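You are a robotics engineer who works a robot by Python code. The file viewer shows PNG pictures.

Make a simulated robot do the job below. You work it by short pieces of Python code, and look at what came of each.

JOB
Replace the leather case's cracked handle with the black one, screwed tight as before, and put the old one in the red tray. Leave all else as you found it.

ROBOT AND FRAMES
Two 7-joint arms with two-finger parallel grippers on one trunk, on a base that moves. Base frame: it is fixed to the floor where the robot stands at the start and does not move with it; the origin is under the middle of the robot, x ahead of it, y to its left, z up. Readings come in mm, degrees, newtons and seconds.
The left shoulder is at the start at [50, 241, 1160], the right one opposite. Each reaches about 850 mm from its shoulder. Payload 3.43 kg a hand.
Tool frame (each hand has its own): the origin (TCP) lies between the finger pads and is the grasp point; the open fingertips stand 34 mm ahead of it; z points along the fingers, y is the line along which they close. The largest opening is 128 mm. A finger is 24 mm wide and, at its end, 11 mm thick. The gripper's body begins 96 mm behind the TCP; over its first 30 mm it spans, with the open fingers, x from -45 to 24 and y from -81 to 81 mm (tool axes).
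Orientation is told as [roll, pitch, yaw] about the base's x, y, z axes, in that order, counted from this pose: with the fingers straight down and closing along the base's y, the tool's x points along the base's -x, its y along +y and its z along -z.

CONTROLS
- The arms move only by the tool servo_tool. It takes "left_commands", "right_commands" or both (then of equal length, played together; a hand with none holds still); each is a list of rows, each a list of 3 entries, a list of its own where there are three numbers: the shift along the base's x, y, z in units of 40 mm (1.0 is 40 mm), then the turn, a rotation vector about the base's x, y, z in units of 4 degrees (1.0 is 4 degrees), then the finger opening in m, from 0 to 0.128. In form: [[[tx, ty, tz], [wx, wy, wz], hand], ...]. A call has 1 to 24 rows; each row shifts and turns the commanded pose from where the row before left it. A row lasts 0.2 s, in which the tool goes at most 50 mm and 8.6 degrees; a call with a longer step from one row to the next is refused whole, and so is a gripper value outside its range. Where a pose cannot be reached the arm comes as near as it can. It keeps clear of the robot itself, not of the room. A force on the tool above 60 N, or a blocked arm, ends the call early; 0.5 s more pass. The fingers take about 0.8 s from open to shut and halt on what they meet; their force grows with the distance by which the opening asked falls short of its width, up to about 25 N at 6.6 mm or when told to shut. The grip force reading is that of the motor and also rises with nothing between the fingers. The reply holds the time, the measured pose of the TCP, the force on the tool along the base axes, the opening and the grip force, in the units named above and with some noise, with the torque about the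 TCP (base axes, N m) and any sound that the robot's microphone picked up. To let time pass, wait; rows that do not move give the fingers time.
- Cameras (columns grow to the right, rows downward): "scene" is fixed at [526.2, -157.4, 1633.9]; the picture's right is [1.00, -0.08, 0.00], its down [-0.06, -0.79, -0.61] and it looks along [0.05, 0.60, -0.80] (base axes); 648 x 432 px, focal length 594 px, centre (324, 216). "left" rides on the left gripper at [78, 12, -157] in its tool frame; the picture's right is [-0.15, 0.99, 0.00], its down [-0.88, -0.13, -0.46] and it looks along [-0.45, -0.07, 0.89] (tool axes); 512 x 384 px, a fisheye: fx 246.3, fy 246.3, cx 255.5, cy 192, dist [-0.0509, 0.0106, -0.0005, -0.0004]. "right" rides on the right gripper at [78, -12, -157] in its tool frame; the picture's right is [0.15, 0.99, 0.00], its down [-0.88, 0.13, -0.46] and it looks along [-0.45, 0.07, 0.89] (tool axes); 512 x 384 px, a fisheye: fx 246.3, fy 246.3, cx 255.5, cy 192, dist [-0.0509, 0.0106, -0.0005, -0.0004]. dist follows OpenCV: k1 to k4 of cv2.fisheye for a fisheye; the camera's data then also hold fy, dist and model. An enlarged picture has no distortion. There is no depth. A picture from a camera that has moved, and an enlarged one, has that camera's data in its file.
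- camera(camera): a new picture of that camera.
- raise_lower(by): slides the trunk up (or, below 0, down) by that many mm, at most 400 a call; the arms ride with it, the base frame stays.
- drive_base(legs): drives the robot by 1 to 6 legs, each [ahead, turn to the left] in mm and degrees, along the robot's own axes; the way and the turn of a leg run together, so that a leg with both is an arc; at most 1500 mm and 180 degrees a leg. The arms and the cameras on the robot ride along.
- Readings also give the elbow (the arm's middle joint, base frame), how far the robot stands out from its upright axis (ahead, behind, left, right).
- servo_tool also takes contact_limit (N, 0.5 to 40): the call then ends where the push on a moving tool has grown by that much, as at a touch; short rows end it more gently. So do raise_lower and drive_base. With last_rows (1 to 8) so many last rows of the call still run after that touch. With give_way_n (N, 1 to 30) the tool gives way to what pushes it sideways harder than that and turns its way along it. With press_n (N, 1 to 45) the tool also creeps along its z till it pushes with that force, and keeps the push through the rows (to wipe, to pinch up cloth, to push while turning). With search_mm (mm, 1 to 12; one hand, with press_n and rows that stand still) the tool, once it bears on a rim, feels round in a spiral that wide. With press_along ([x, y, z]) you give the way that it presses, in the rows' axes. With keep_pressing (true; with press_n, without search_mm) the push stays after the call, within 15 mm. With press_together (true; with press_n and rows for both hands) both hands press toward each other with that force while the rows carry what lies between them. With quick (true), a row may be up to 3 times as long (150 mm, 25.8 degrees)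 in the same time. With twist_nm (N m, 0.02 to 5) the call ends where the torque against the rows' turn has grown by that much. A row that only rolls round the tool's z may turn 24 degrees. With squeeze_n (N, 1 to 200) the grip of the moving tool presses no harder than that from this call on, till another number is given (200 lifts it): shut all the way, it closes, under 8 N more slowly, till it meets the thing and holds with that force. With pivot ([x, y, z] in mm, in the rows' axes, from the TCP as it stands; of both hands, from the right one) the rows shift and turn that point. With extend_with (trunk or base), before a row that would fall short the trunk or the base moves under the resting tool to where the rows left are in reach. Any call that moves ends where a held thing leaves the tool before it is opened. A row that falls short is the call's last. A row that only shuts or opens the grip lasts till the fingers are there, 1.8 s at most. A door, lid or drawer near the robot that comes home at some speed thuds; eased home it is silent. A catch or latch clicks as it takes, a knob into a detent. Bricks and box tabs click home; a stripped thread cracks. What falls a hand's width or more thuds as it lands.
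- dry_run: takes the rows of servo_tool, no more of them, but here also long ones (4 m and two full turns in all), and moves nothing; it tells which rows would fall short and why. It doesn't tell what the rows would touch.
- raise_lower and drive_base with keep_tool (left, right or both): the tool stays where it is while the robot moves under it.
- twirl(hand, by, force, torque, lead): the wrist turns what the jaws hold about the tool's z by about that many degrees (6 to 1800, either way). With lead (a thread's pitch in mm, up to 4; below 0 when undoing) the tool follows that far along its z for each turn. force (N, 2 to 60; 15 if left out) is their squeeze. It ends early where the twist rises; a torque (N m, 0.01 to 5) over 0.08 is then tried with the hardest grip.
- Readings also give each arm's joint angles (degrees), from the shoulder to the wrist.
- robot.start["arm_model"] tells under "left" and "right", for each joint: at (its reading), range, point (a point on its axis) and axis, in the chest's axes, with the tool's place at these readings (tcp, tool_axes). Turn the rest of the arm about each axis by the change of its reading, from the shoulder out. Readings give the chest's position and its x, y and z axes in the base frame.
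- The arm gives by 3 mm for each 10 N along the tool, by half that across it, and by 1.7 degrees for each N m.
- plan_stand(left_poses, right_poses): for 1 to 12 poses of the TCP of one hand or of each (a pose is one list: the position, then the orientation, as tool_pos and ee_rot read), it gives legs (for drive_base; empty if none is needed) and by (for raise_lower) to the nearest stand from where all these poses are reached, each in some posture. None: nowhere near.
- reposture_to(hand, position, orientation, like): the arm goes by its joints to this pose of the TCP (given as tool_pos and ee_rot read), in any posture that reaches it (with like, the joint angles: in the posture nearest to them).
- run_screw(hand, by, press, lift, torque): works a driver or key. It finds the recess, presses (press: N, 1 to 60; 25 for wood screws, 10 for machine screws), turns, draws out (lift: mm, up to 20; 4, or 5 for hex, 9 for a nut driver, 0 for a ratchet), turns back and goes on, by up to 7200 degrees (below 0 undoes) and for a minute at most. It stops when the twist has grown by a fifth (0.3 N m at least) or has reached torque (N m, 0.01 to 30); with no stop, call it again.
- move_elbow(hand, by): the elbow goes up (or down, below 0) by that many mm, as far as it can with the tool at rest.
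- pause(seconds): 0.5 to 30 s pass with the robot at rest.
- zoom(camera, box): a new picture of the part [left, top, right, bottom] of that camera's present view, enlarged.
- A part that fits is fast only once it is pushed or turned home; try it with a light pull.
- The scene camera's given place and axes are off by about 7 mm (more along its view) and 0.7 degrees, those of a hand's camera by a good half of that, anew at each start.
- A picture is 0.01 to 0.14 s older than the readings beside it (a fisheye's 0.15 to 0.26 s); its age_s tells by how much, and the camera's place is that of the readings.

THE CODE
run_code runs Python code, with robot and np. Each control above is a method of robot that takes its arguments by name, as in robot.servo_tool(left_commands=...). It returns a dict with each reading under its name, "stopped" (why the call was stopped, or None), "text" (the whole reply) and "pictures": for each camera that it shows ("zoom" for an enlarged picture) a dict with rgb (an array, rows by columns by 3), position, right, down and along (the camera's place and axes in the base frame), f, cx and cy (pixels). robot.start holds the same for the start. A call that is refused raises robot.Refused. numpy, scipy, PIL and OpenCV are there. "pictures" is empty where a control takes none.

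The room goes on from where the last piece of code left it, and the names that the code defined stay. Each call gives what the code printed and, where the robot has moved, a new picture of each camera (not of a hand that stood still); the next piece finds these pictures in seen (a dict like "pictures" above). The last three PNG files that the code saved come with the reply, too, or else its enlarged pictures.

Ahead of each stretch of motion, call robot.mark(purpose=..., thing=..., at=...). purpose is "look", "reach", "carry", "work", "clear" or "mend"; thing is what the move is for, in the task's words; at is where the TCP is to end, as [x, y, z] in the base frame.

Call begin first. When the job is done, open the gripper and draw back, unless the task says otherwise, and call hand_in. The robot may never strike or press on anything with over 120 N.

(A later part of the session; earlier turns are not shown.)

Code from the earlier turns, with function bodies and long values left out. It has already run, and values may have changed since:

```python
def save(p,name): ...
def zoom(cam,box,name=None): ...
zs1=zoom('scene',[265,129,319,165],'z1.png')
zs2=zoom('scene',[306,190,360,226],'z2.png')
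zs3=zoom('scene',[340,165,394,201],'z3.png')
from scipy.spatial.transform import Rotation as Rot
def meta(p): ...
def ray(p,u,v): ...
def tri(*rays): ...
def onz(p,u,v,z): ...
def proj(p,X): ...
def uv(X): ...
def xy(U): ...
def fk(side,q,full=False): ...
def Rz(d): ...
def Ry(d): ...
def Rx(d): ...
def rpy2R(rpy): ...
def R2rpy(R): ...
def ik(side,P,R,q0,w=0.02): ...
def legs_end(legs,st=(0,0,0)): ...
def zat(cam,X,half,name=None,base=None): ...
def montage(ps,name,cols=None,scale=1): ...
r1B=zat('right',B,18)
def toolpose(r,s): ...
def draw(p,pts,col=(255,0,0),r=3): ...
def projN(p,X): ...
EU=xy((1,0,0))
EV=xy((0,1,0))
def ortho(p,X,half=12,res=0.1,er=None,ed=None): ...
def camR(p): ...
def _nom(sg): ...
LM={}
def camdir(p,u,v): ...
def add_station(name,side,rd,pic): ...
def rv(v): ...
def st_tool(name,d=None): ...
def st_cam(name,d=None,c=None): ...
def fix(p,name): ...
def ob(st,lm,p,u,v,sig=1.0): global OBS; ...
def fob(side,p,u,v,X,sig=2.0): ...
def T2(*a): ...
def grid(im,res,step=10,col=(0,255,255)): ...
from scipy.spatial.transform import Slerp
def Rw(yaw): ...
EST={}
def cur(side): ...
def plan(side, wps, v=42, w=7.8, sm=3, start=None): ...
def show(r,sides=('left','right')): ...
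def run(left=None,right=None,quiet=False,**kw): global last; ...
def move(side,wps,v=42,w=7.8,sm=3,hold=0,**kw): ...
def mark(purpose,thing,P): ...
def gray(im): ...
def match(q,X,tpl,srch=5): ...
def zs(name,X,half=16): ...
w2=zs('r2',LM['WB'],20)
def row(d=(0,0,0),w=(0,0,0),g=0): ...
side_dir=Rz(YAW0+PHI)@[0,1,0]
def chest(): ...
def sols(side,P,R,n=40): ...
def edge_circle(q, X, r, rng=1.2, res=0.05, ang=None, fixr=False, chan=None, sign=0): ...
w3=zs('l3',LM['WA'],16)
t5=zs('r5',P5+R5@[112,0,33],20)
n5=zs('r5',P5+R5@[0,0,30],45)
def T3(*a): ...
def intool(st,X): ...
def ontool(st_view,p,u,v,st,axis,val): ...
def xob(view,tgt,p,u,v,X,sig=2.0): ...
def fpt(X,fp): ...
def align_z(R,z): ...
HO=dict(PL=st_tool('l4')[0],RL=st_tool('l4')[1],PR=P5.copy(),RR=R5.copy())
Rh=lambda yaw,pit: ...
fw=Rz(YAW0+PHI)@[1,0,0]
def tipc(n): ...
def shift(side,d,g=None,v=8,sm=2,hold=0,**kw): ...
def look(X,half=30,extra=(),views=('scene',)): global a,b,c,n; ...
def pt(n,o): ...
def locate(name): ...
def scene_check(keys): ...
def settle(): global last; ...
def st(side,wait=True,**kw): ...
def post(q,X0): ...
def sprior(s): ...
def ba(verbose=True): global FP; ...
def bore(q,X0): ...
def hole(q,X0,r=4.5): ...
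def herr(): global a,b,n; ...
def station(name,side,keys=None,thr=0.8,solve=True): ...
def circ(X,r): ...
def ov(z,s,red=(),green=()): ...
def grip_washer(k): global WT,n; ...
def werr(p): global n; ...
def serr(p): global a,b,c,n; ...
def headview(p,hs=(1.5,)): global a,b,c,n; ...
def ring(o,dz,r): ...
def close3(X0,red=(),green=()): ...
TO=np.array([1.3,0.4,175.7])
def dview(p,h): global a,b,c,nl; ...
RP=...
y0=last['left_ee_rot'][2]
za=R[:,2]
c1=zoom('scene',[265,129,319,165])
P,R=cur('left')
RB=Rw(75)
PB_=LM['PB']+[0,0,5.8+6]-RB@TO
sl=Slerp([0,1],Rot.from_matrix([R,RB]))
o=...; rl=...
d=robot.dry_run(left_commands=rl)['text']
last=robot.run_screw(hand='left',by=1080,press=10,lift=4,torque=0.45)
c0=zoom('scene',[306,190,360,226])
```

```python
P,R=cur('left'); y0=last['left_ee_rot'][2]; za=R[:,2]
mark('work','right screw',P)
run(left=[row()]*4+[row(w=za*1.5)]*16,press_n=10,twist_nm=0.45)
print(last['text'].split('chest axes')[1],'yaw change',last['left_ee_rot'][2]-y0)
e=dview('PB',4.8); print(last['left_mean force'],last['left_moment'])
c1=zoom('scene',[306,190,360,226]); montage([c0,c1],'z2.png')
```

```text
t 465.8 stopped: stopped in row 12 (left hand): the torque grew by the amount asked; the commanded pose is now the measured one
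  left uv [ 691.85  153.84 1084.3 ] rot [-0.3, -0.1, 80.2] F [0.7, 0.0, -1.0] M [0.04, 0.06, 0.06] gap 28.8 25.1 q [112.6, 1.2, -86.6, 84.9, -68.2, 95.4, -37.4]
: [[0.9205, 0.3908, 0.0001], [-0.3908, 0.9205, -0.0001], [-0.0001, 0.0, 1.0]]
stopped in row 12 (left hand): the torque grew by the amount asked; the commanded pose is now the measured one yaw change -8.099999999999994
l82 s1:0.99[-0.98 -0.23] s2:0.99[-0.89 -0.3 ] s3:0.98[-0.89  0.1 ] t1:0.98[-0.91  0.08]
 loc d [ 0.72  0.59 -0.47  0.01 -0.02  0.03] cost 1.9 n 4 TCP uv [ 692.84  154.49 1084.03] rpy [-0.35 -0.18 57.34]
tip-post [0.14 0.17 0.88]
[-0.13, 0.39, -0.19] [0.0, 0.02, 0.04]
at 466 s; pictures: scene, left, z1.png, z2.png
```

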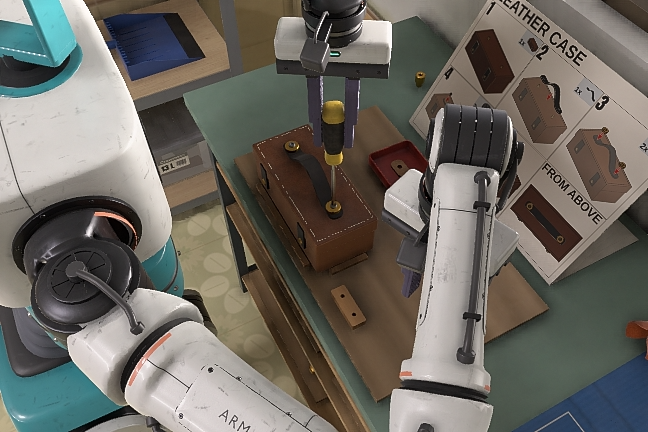

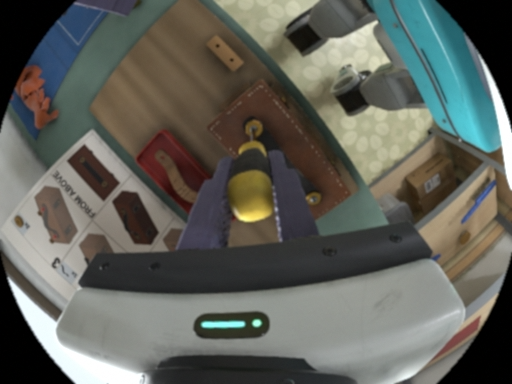

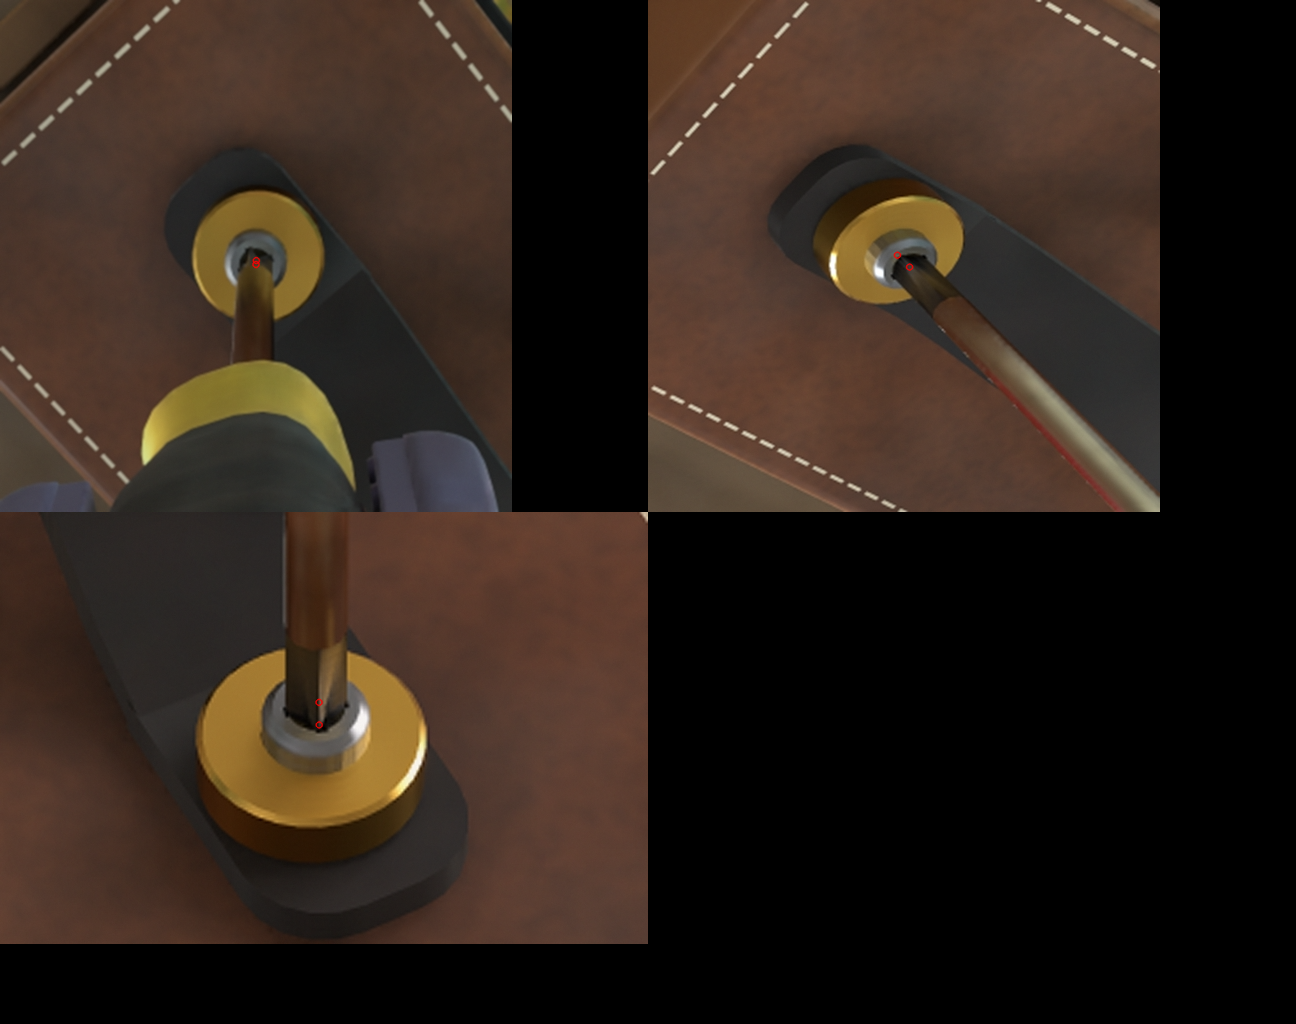

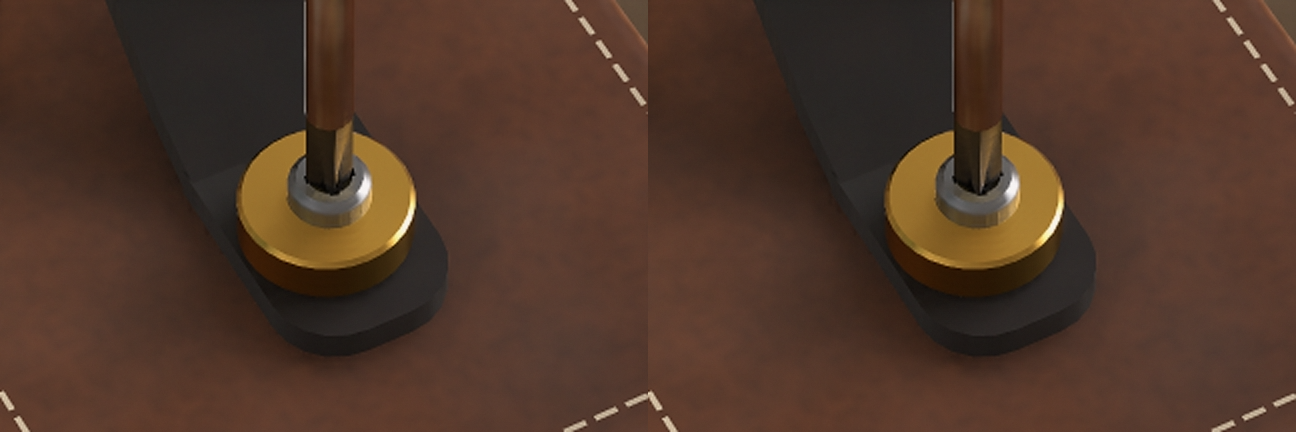

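```python
P,R=cur('left')
rl,o=plan('left',[(P+[0,0,12],None,0,7),(P+[0,0,30]+10*EU,None,0,18),(HO['PL'],HO['RL'],0,30)])
rr,o2=plan('right',[(xy((728,170,1050)),Rh(20,42),60),(HO['PR']-40*fw+[0,0,-12],Rh(25,62),60),(HO['PR'],HO['RR'],50,10)],start=st_tool(RP))
rr=[row(g=40)]*5+rr
m=max(len(rl),len(rr)); d=robot.dry_run(left_commands=rl+[row(g=0)]*(m-len(rl)),right_commands=rr+[row(g=50)]*(m-len(rr)))['text']; print(len(rl),len(rr),d)
for k in range(m+1):
    a_=o[min(k,len(o)-1)][0]; b_=o2[min(max(k-5,0),len(o2)-1)][0]; print(k,uv(a_).round(0),uv(b_).round(0))
```

```text
13 21 every row is in reach
0 [ 693.  154. 1084.] [ 690.  -89. 1031.]
1 [ 693.  154. 1086.] [ 690.  -89. 1031.]
2 [ 693.  154. 1091.] [ 690.  -89. 1031.]
3 [ 696.  154. 1101.] [ 690.  -89. 1031.]
4 [ 704.  158. 1109.] [ 690.  -89. 1031.]
5 [ 714.  166. 1115.] [ 690.  -89. 1031.]
6 [ 727.  178. 1116.] [ 692.  -76. 1032.]
7 [ 739.  190. 1117.] [ 696.  -50. 1034.]
8 [ 751.  202. 1118.] [ 702.  -12. 1037.]
9 [ 764.  214. 1119.] [ 707.   27. 1040.]
10 [ 776.  226. 1120.] [ 713.   66. 1043.]
11 [ 789.  238. 1121.] [ 718.  104. 1045.]
12 [ 797.  246. 1122.] [ 724.  141. 1048.]
13 [ 801.  250. 1122.] [ 730.  171. 1051.]
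14 [ 801.  250. 1122.] [ 736.  195. 1053.]
15 [ 801.  250. 1122.] [ 742.  212. 1056.]
16 [ 801.  250. 1122.] [ 749.  224. 1059.]
17 [ 801.  250. 1122.] [ 757.  230. 1062.]
18 [ 801.  250. 1122.] [ 765.  234. 1064.]
19 [ 801.  250. 1122.] [ 773.  238. 1067.]
20 [ 801.  250. 1122.] [ 778.  241. 1069.]
21 [ 801.  250. 1122.] [ 781.  242. 1070.]
at 466 s; pictures: scene
```

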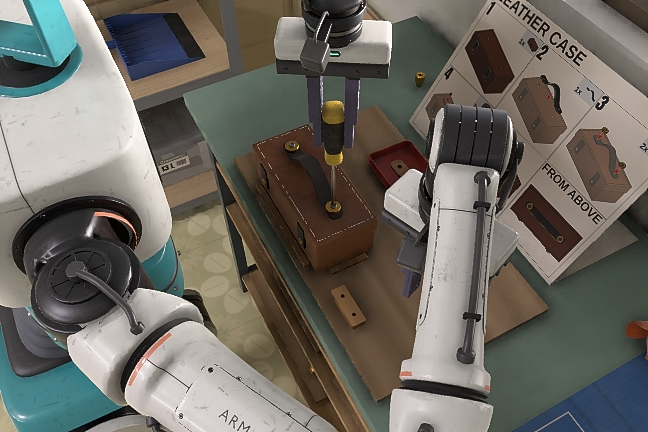

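```python
rr=[row(g=40)]*2+rr
mark('carry','screwdriver',HO['PL'])
run(left=rl,right=rr); print(uv(last['right_elbow']))
nl=st('left'); n=st('right',wait=False,keys=[])
P,R=st_tool(n); print('tip in right',intool(n,pt(nl,TO)),'collar in right',intool(n,pt(nl,[0.4,0.1,53])))
ta=zs(n,P+R@[112,0,33],20); tb=zs(n,P+R@[0,0,30],45); tc=zs(nl,pt(nl,[0,0,50]),50)
montage([t5,ta,tc,n5,tb],'z1.png',3)
```

```text
t 471.3 stopped: None
  left uv [ 799.86  249.91 1123.4 ] rot [-1.1, -0.9, 137.6] F [-0.5, -0.9, -0.2] M [-0.01, -0.02, -0.01] gap 28.8 25.1 q [116.3, 9.1, -93.6, 68.8, -66.9, 100.7, -4.7]
  right uv [ 780.89  242.32 1071.1 ] rot [3.4, -86.9, 44.3] F [-0.1, 1.5, -0.4] M [0.0, -0.01, -0.02] gap 50.8 0.1 q [80.0, 27.9, -99.9, 134.4, -13.8, -83.0, 93.9]
[ 644.34 -147.65 1110.7 ]
l83 s1:0.99[-1.19 -0.37] s2:0.97[-1.  -0.3] t1:0.96[-1.27 -0.  ]
 loc d [ 0.62  0.41 -0.79  0.02 -0.02 -0.01] cost 1.5 n 3 TCP uv [ 800.43  250.49 1122.92] rpy [ -1.07  -0.95 114.77]
r84 
 loc d [0. 0. 0. 0. 0. 0.] cost 0.0 n 0 TCP uv [ 779.85  242.76 1071.72] rpy [  3.03 -86.85  21.72]
tip in right [122.92  -0.46  31.61] collar in right [ 0.53 -1.23 22.88]
at 472 s; pictures: scene, right, left, z1.png
```

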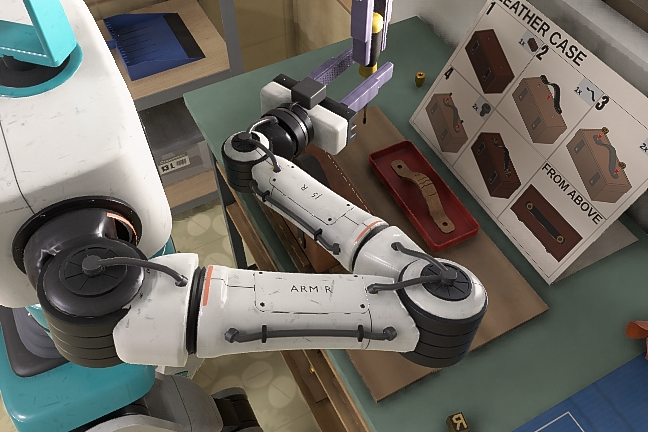

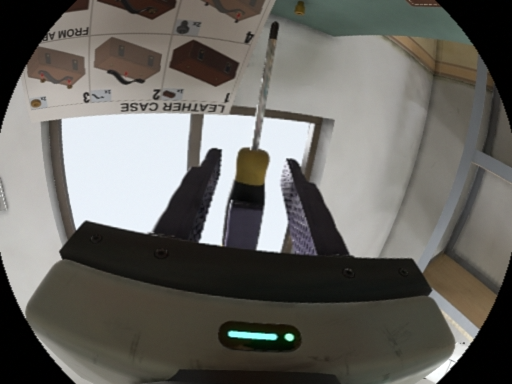

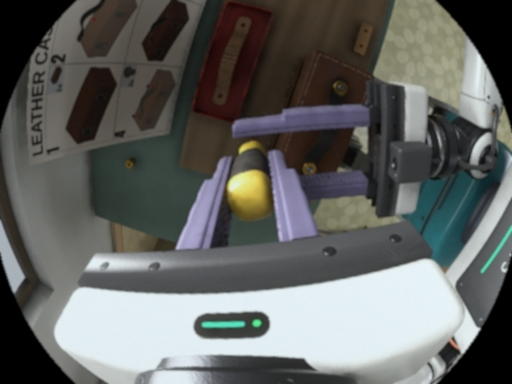

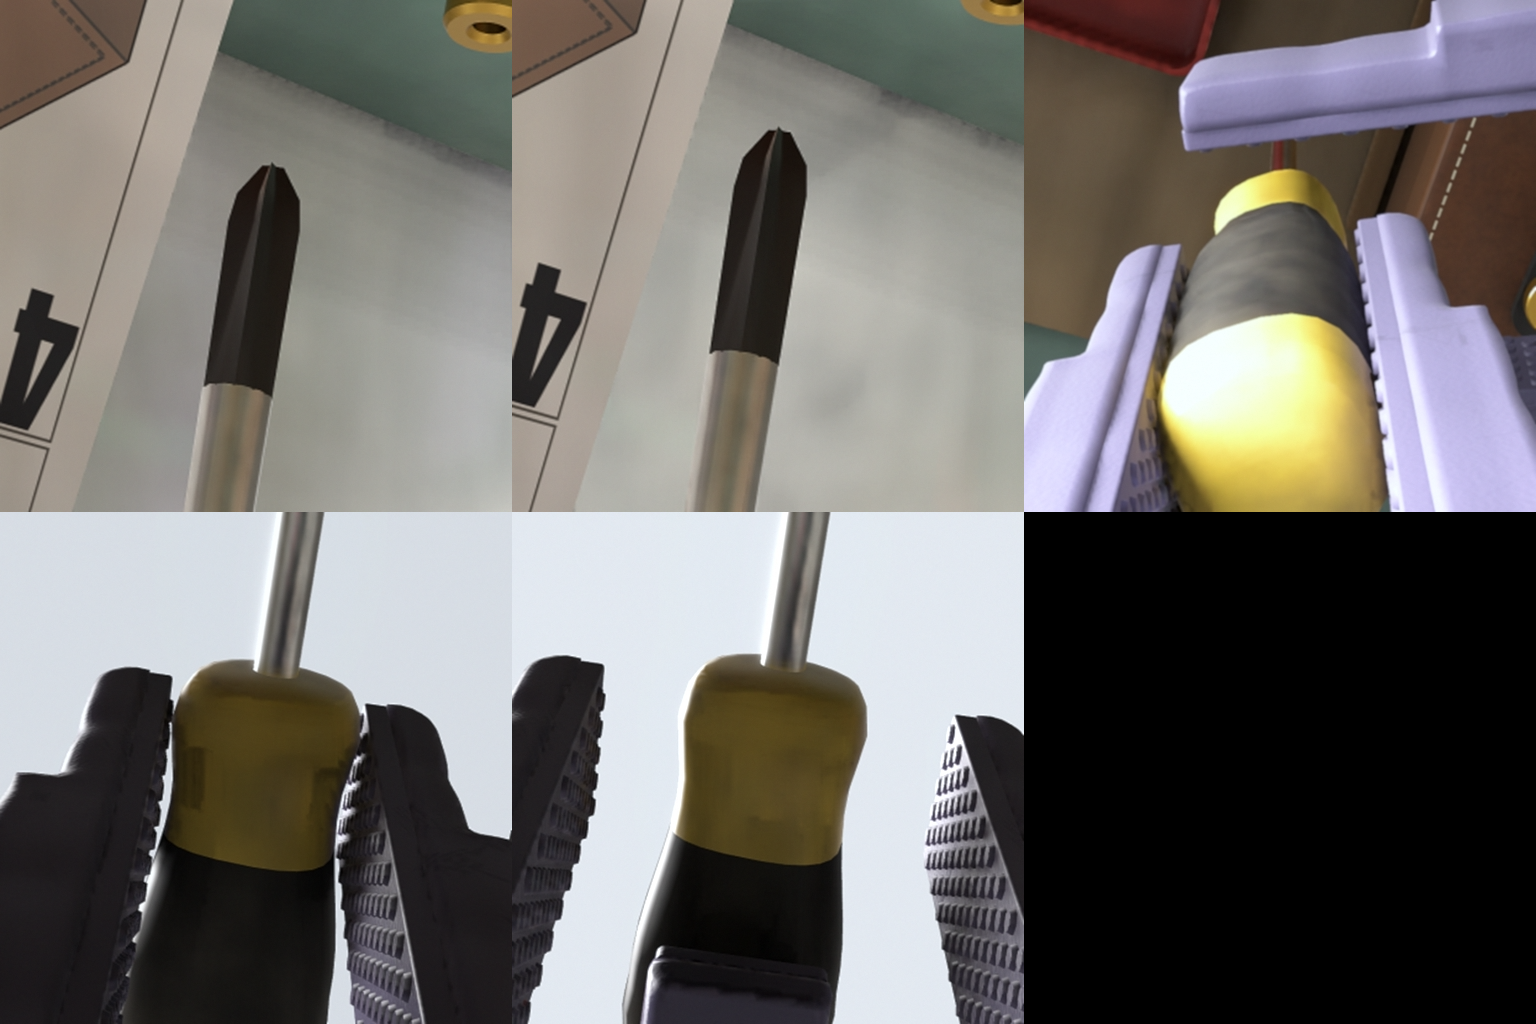

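```python
PR,RR=cur('right'); PL,RL_=cur('left')
mark('reach','screwdriver',PR)
run(right=[row(g=0)])
if 25<last['right_finger_gap']<29 and last['right_gripper_force']>20:
    Pend=xy((660,500,1140)); mark('clear','screwdriver',Pend)
    run(left=[row(g=58)])
    rl,o=plan('left',[(PL+[0,0,12]+15*side_dir,None,58,15),(PL+[0,0,16]+80*side_dir,None,58),(Pend,Rw(100),80)],start=(PL,RL_))
    Pd=xy((796.5,143,847)); Rd=Rw(-89.6)
    rr,o2=plan('right',[(xy((790,170,1030)),Slerp([0,1],Rot.from_matrix([Rd,RR]))(0.2).as_matrix(),0),(Pd+[0,0,105],Rd,0),(Pd+[0,0,45],Rd,0,30)],w=8.2,start=(PR,RR))
    print(len(rl),len(rr))
    # the left hand clears the handle first, then both go on together
    k=4; m=max(len(rl)-k,len(rr))
    d=robot.dry_run(left_commands=rl)['text']; d2=robot.dry_run(right_commands=rr)['text']; print(d,d2)
    if 'every row' in d:
        run(left=rl)
        d2=robot.dry_run(right_commands=rr)['text']; print(d2)
        if 'every row' in d2:
            mark('carry','screwdriver',Pd)
            run(right=rr); n=st('right'); P,R=st_tool(n); print(uv(P-Pd))
            g3=zs(n,xy((800,130,820)),70)
            montage([grid(ortho(fix(g3,n),xy((797,143,830)),(70,50),0.2,er=EV,ed=EU),0.2),zs(n,P+R@[112,0,33],20)],'z1.png')
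```

```text
t 472.9 stopped: None
  right uv [ 781.27  241.94 1070.9 ] rot [3.3, -86.8, 44.2] F [0.41, -0.5, -0.02] M [0.0, -0.02, -0.03] gap 27.3 24.7 q [80.0, 27.9, -99.8, 134.4, -13.8, -83.1, 93.8]
t 473.7 stopped: None
  left uv [ 799.81  250.04 1123.4 ] rot [-1.0, -1.0, 137.6] F [-0.81, 0.49, -0.71] M [0.02, 0.02, 0.01] gap 57.8 0.0 q [116.3, 9.0, -93.7, 68.7, -66.9, 100.8, -4.7]
10 21
every row is in reach right hand would fall short: row 14, 15, 16, 17, 18, 19 (row 14: the arm would meet the other arm; short by 4.0 mm and 4.0 degrees; another posture of the arm reaches the last pose; with extend_with the robot looks for a place from which the rows are in reach)
t 476.2 stopped: None
  left uv [ 661.64  499.71 1139.  ] rot [0.0, 0.2, 123.0] F [-0.4, 0.3, 0.7] M [-0.01, 0.03, -0.01] gap 78.9 0.0 q [123.9, 61.0, -88.5, 113.0, -61.3, 111.2, -22.1]
every row is in reach
t 480.9 stopped: None
  right uv [797.23 142.36 888.2 ] rot [0.3, 0.1, -66.7] F [0.4, 0.1, -0.3] M [-0.01, 0.0, 0.03] gap 27.2 24.7 q [79.7, 23.0, -82.6, 88.9, 80.2, -93.0, 154.8]
r85 s2:0.93[-0.47 -0.52] t2:0.99[-0.46 -0.21] t4:0.99[-0.46 -0.12]
 loc d [ 0.22  0.32 -0.46 -0.   -0.    0.01] cost 0.4 n 3 TCP uv [797.19 141.68 888.62] rpy [  0.3    0.05 -89.62]
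[ 0.69 -1.32 41.62]
at 481 s; pictures: scene, right, left, z1.png
```

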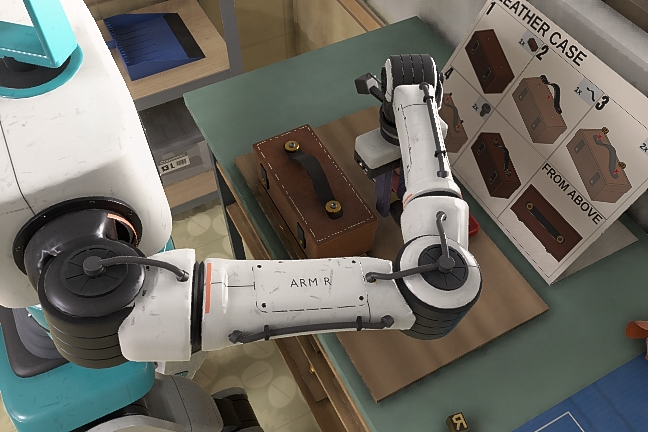

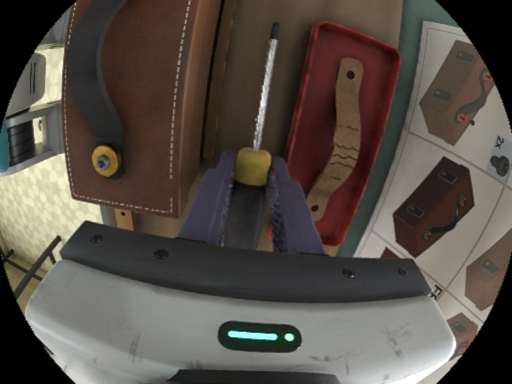

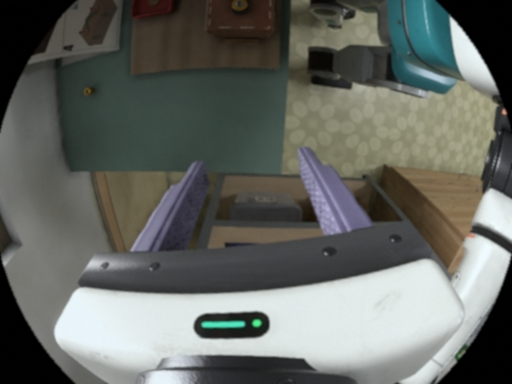

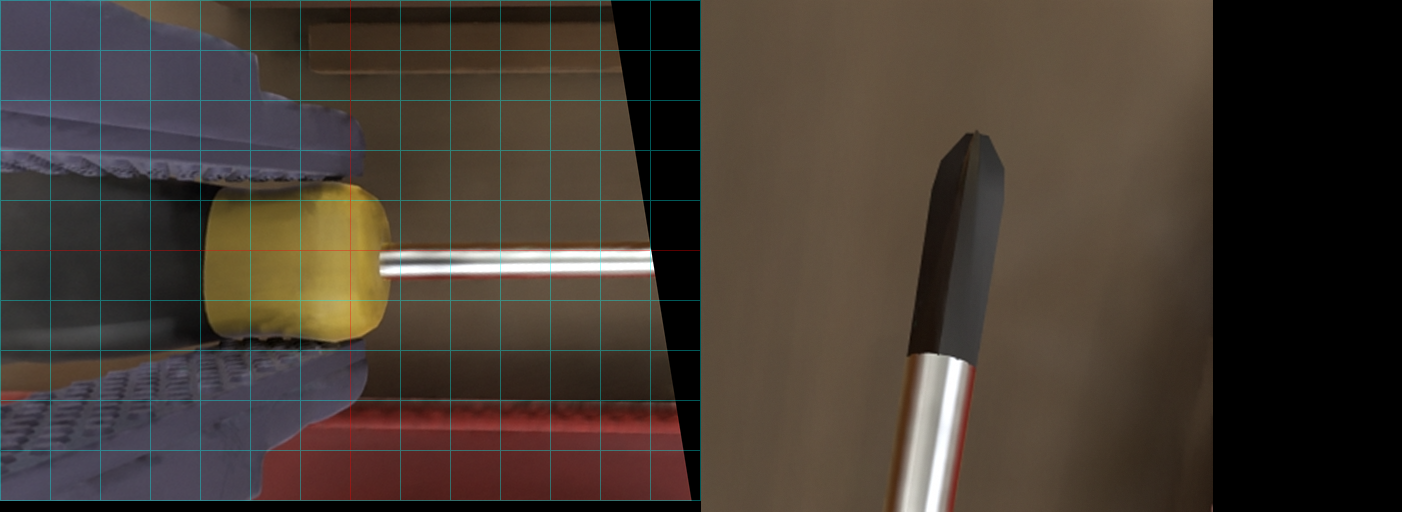

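```python
Pd=xy((795.8,142.5,847))
move('right',[(Pd+[0,0,8],None,0)],v=16)
if not last['stopped']:
    run(right=[row([0,0,-2.3])]*4,contact_limit=2.5)
    settle(); print(last['right_mean force'],last['right_tool_pos'])
    if last['right_tool_pos'][2]<851:
        Pr=xy((690,-70,1075)); mark('clear','screwdriver',Pr)
        run(right=[row(g=34)])
        P,R=cur('right')
        move('right',[(P+[0,0,45],None,34,18),(P+[0,0,125],None,34),(Pr,Rw(-55),80)])
        settle()
f1=zoom('scene',[230,110,500,290]); f2_=zoom('scene',[265,129,319,165]); f3_=zoom('scene',[306,190,360,226])
montage([zs1,f2_,zs2,f3_],'z1.png',2); save(f1,'z2.png')
```

```text
t 482.8 stopped: None
  right uv [795.07 142.39 856.5 ] rot [0.3, 0.1, -66.7] F [0.9, 0.2, 0.0] M [-0.01, 0.02, 0.02] gap 27.2 25.0 q [76.5, 22.9, -84.0, 88.1, 77.3, -90.1, 154.3]
t 483.9 stopped: None
  right uv [795.03 143.6  846.  ] rot [0.3, 0.1, -66.7] F [0.0, -0.2, -0.5] M [0.01, -0.01, -0.01] gap 27.2 25.0 q [75.6, 22.5, -84.4, 87.4, 76.5, -89.2, 154.0]
[0.19, 0.21, -0.1] [678.8, 438.1, 846.0]
t 485.2 stopped: None
  right uv [795.07 143.69 846.1 ] rot [0.3, 0.1, -66.7] F [-0.28, -0.18, -0.13] M [0.02, -0.01, 0.0] gap 34.3 0.0 q [75.6, 22.5, -84.4, 87.4, 76.5, -89.2, 154.0]
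t 488.6 stopped: None
  right uv [ 691.38  -71.59 1077.3 ] rot [0.0, 0.0, -32.1] F [-0.1, 0.0, -0.5] M [0.0, -0.01, 0.02] gap 80.4 0.0 q [102.1, 63.5, -74.9, 114.6, 106.4, -110.9, 110.1]
at 489 s; pictures: scene, right, z1.png, z2.png
```

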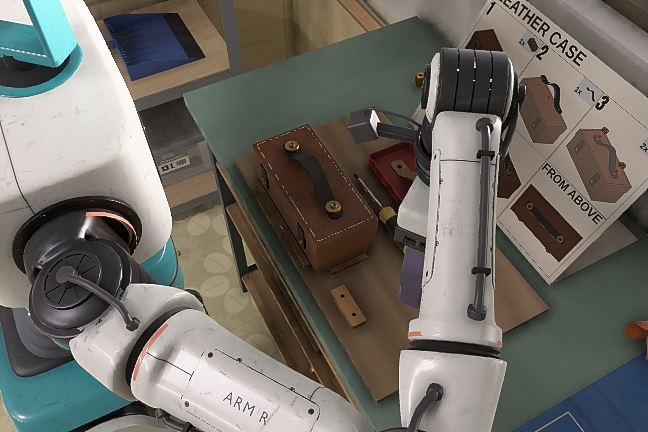

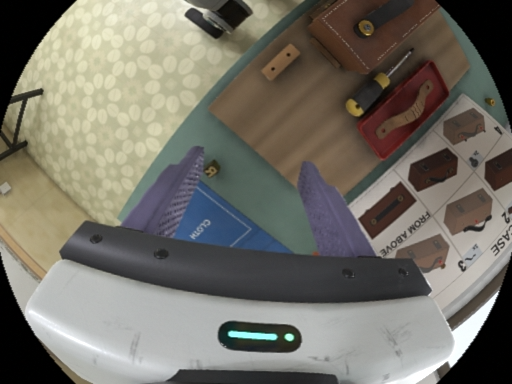

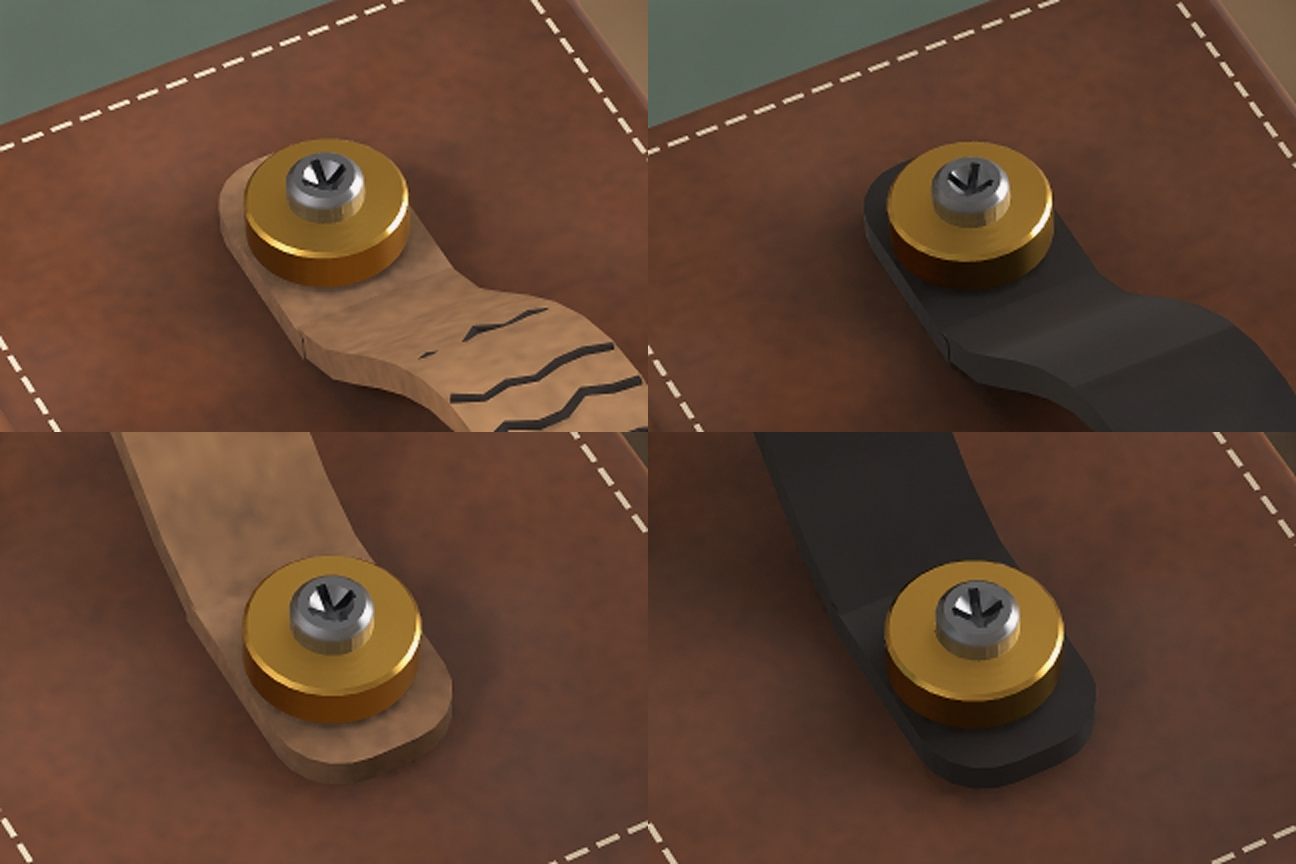

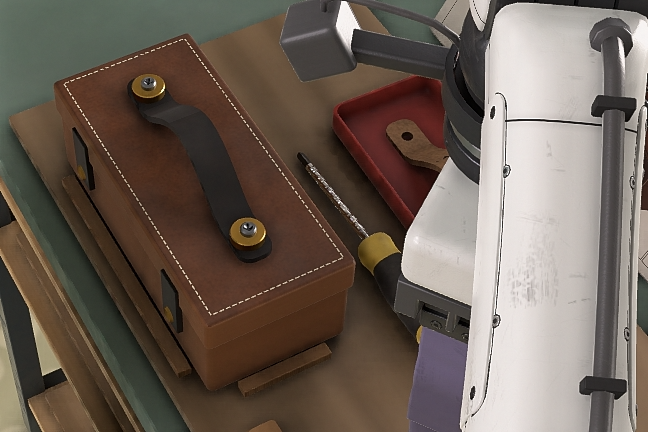

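```python
a=zoom('right',[320,30,470,170]); b=zoom('scene',[340,165,394,201]); montage([a,zs3,b],'z1.png')
print(last['left_finger_gap'],last['right_finger_gap'],last['left_mean force'],last['right_mean force'])
```

```text
78.9 80.4 [-0.05, 0.09, 0.4] [-0.21, -0.23, -0.24]
at 489 s; pictures: z1.png
```

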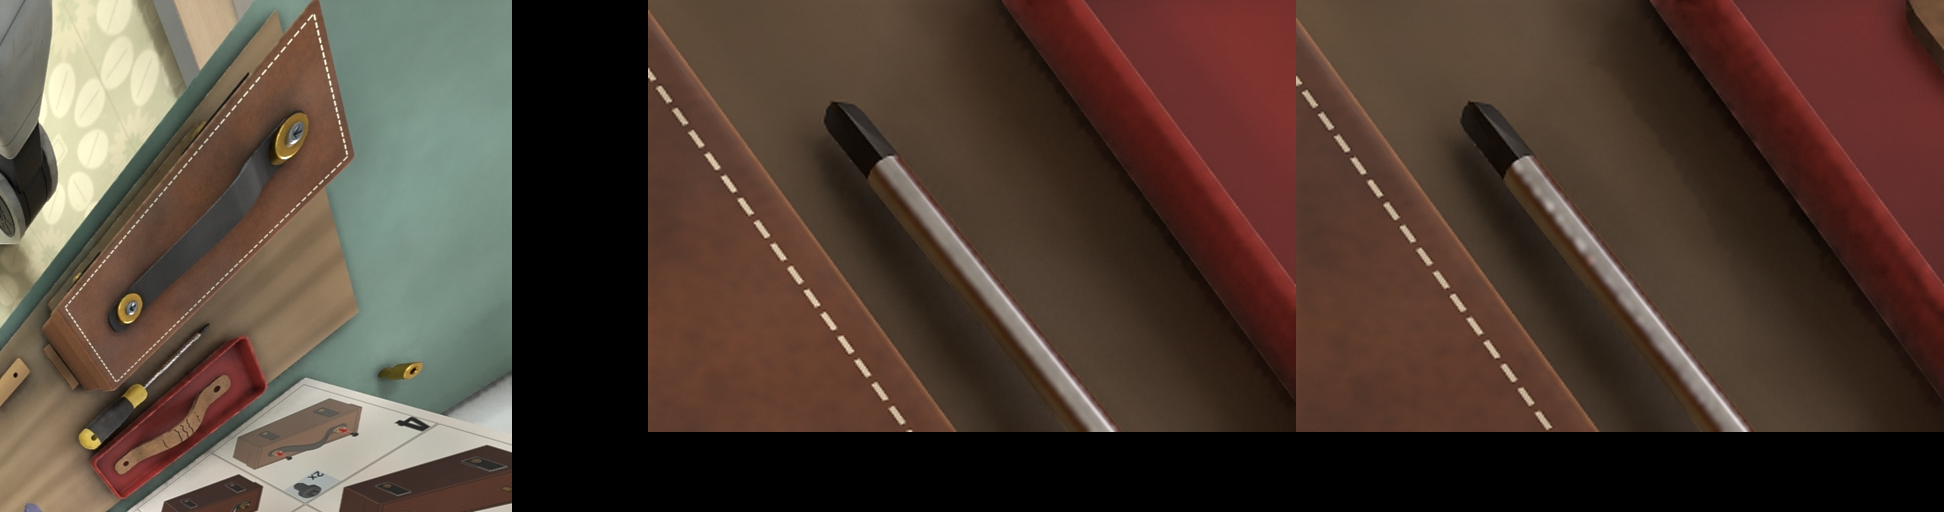

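Request:
hand_in()

```text
Handed in.
```

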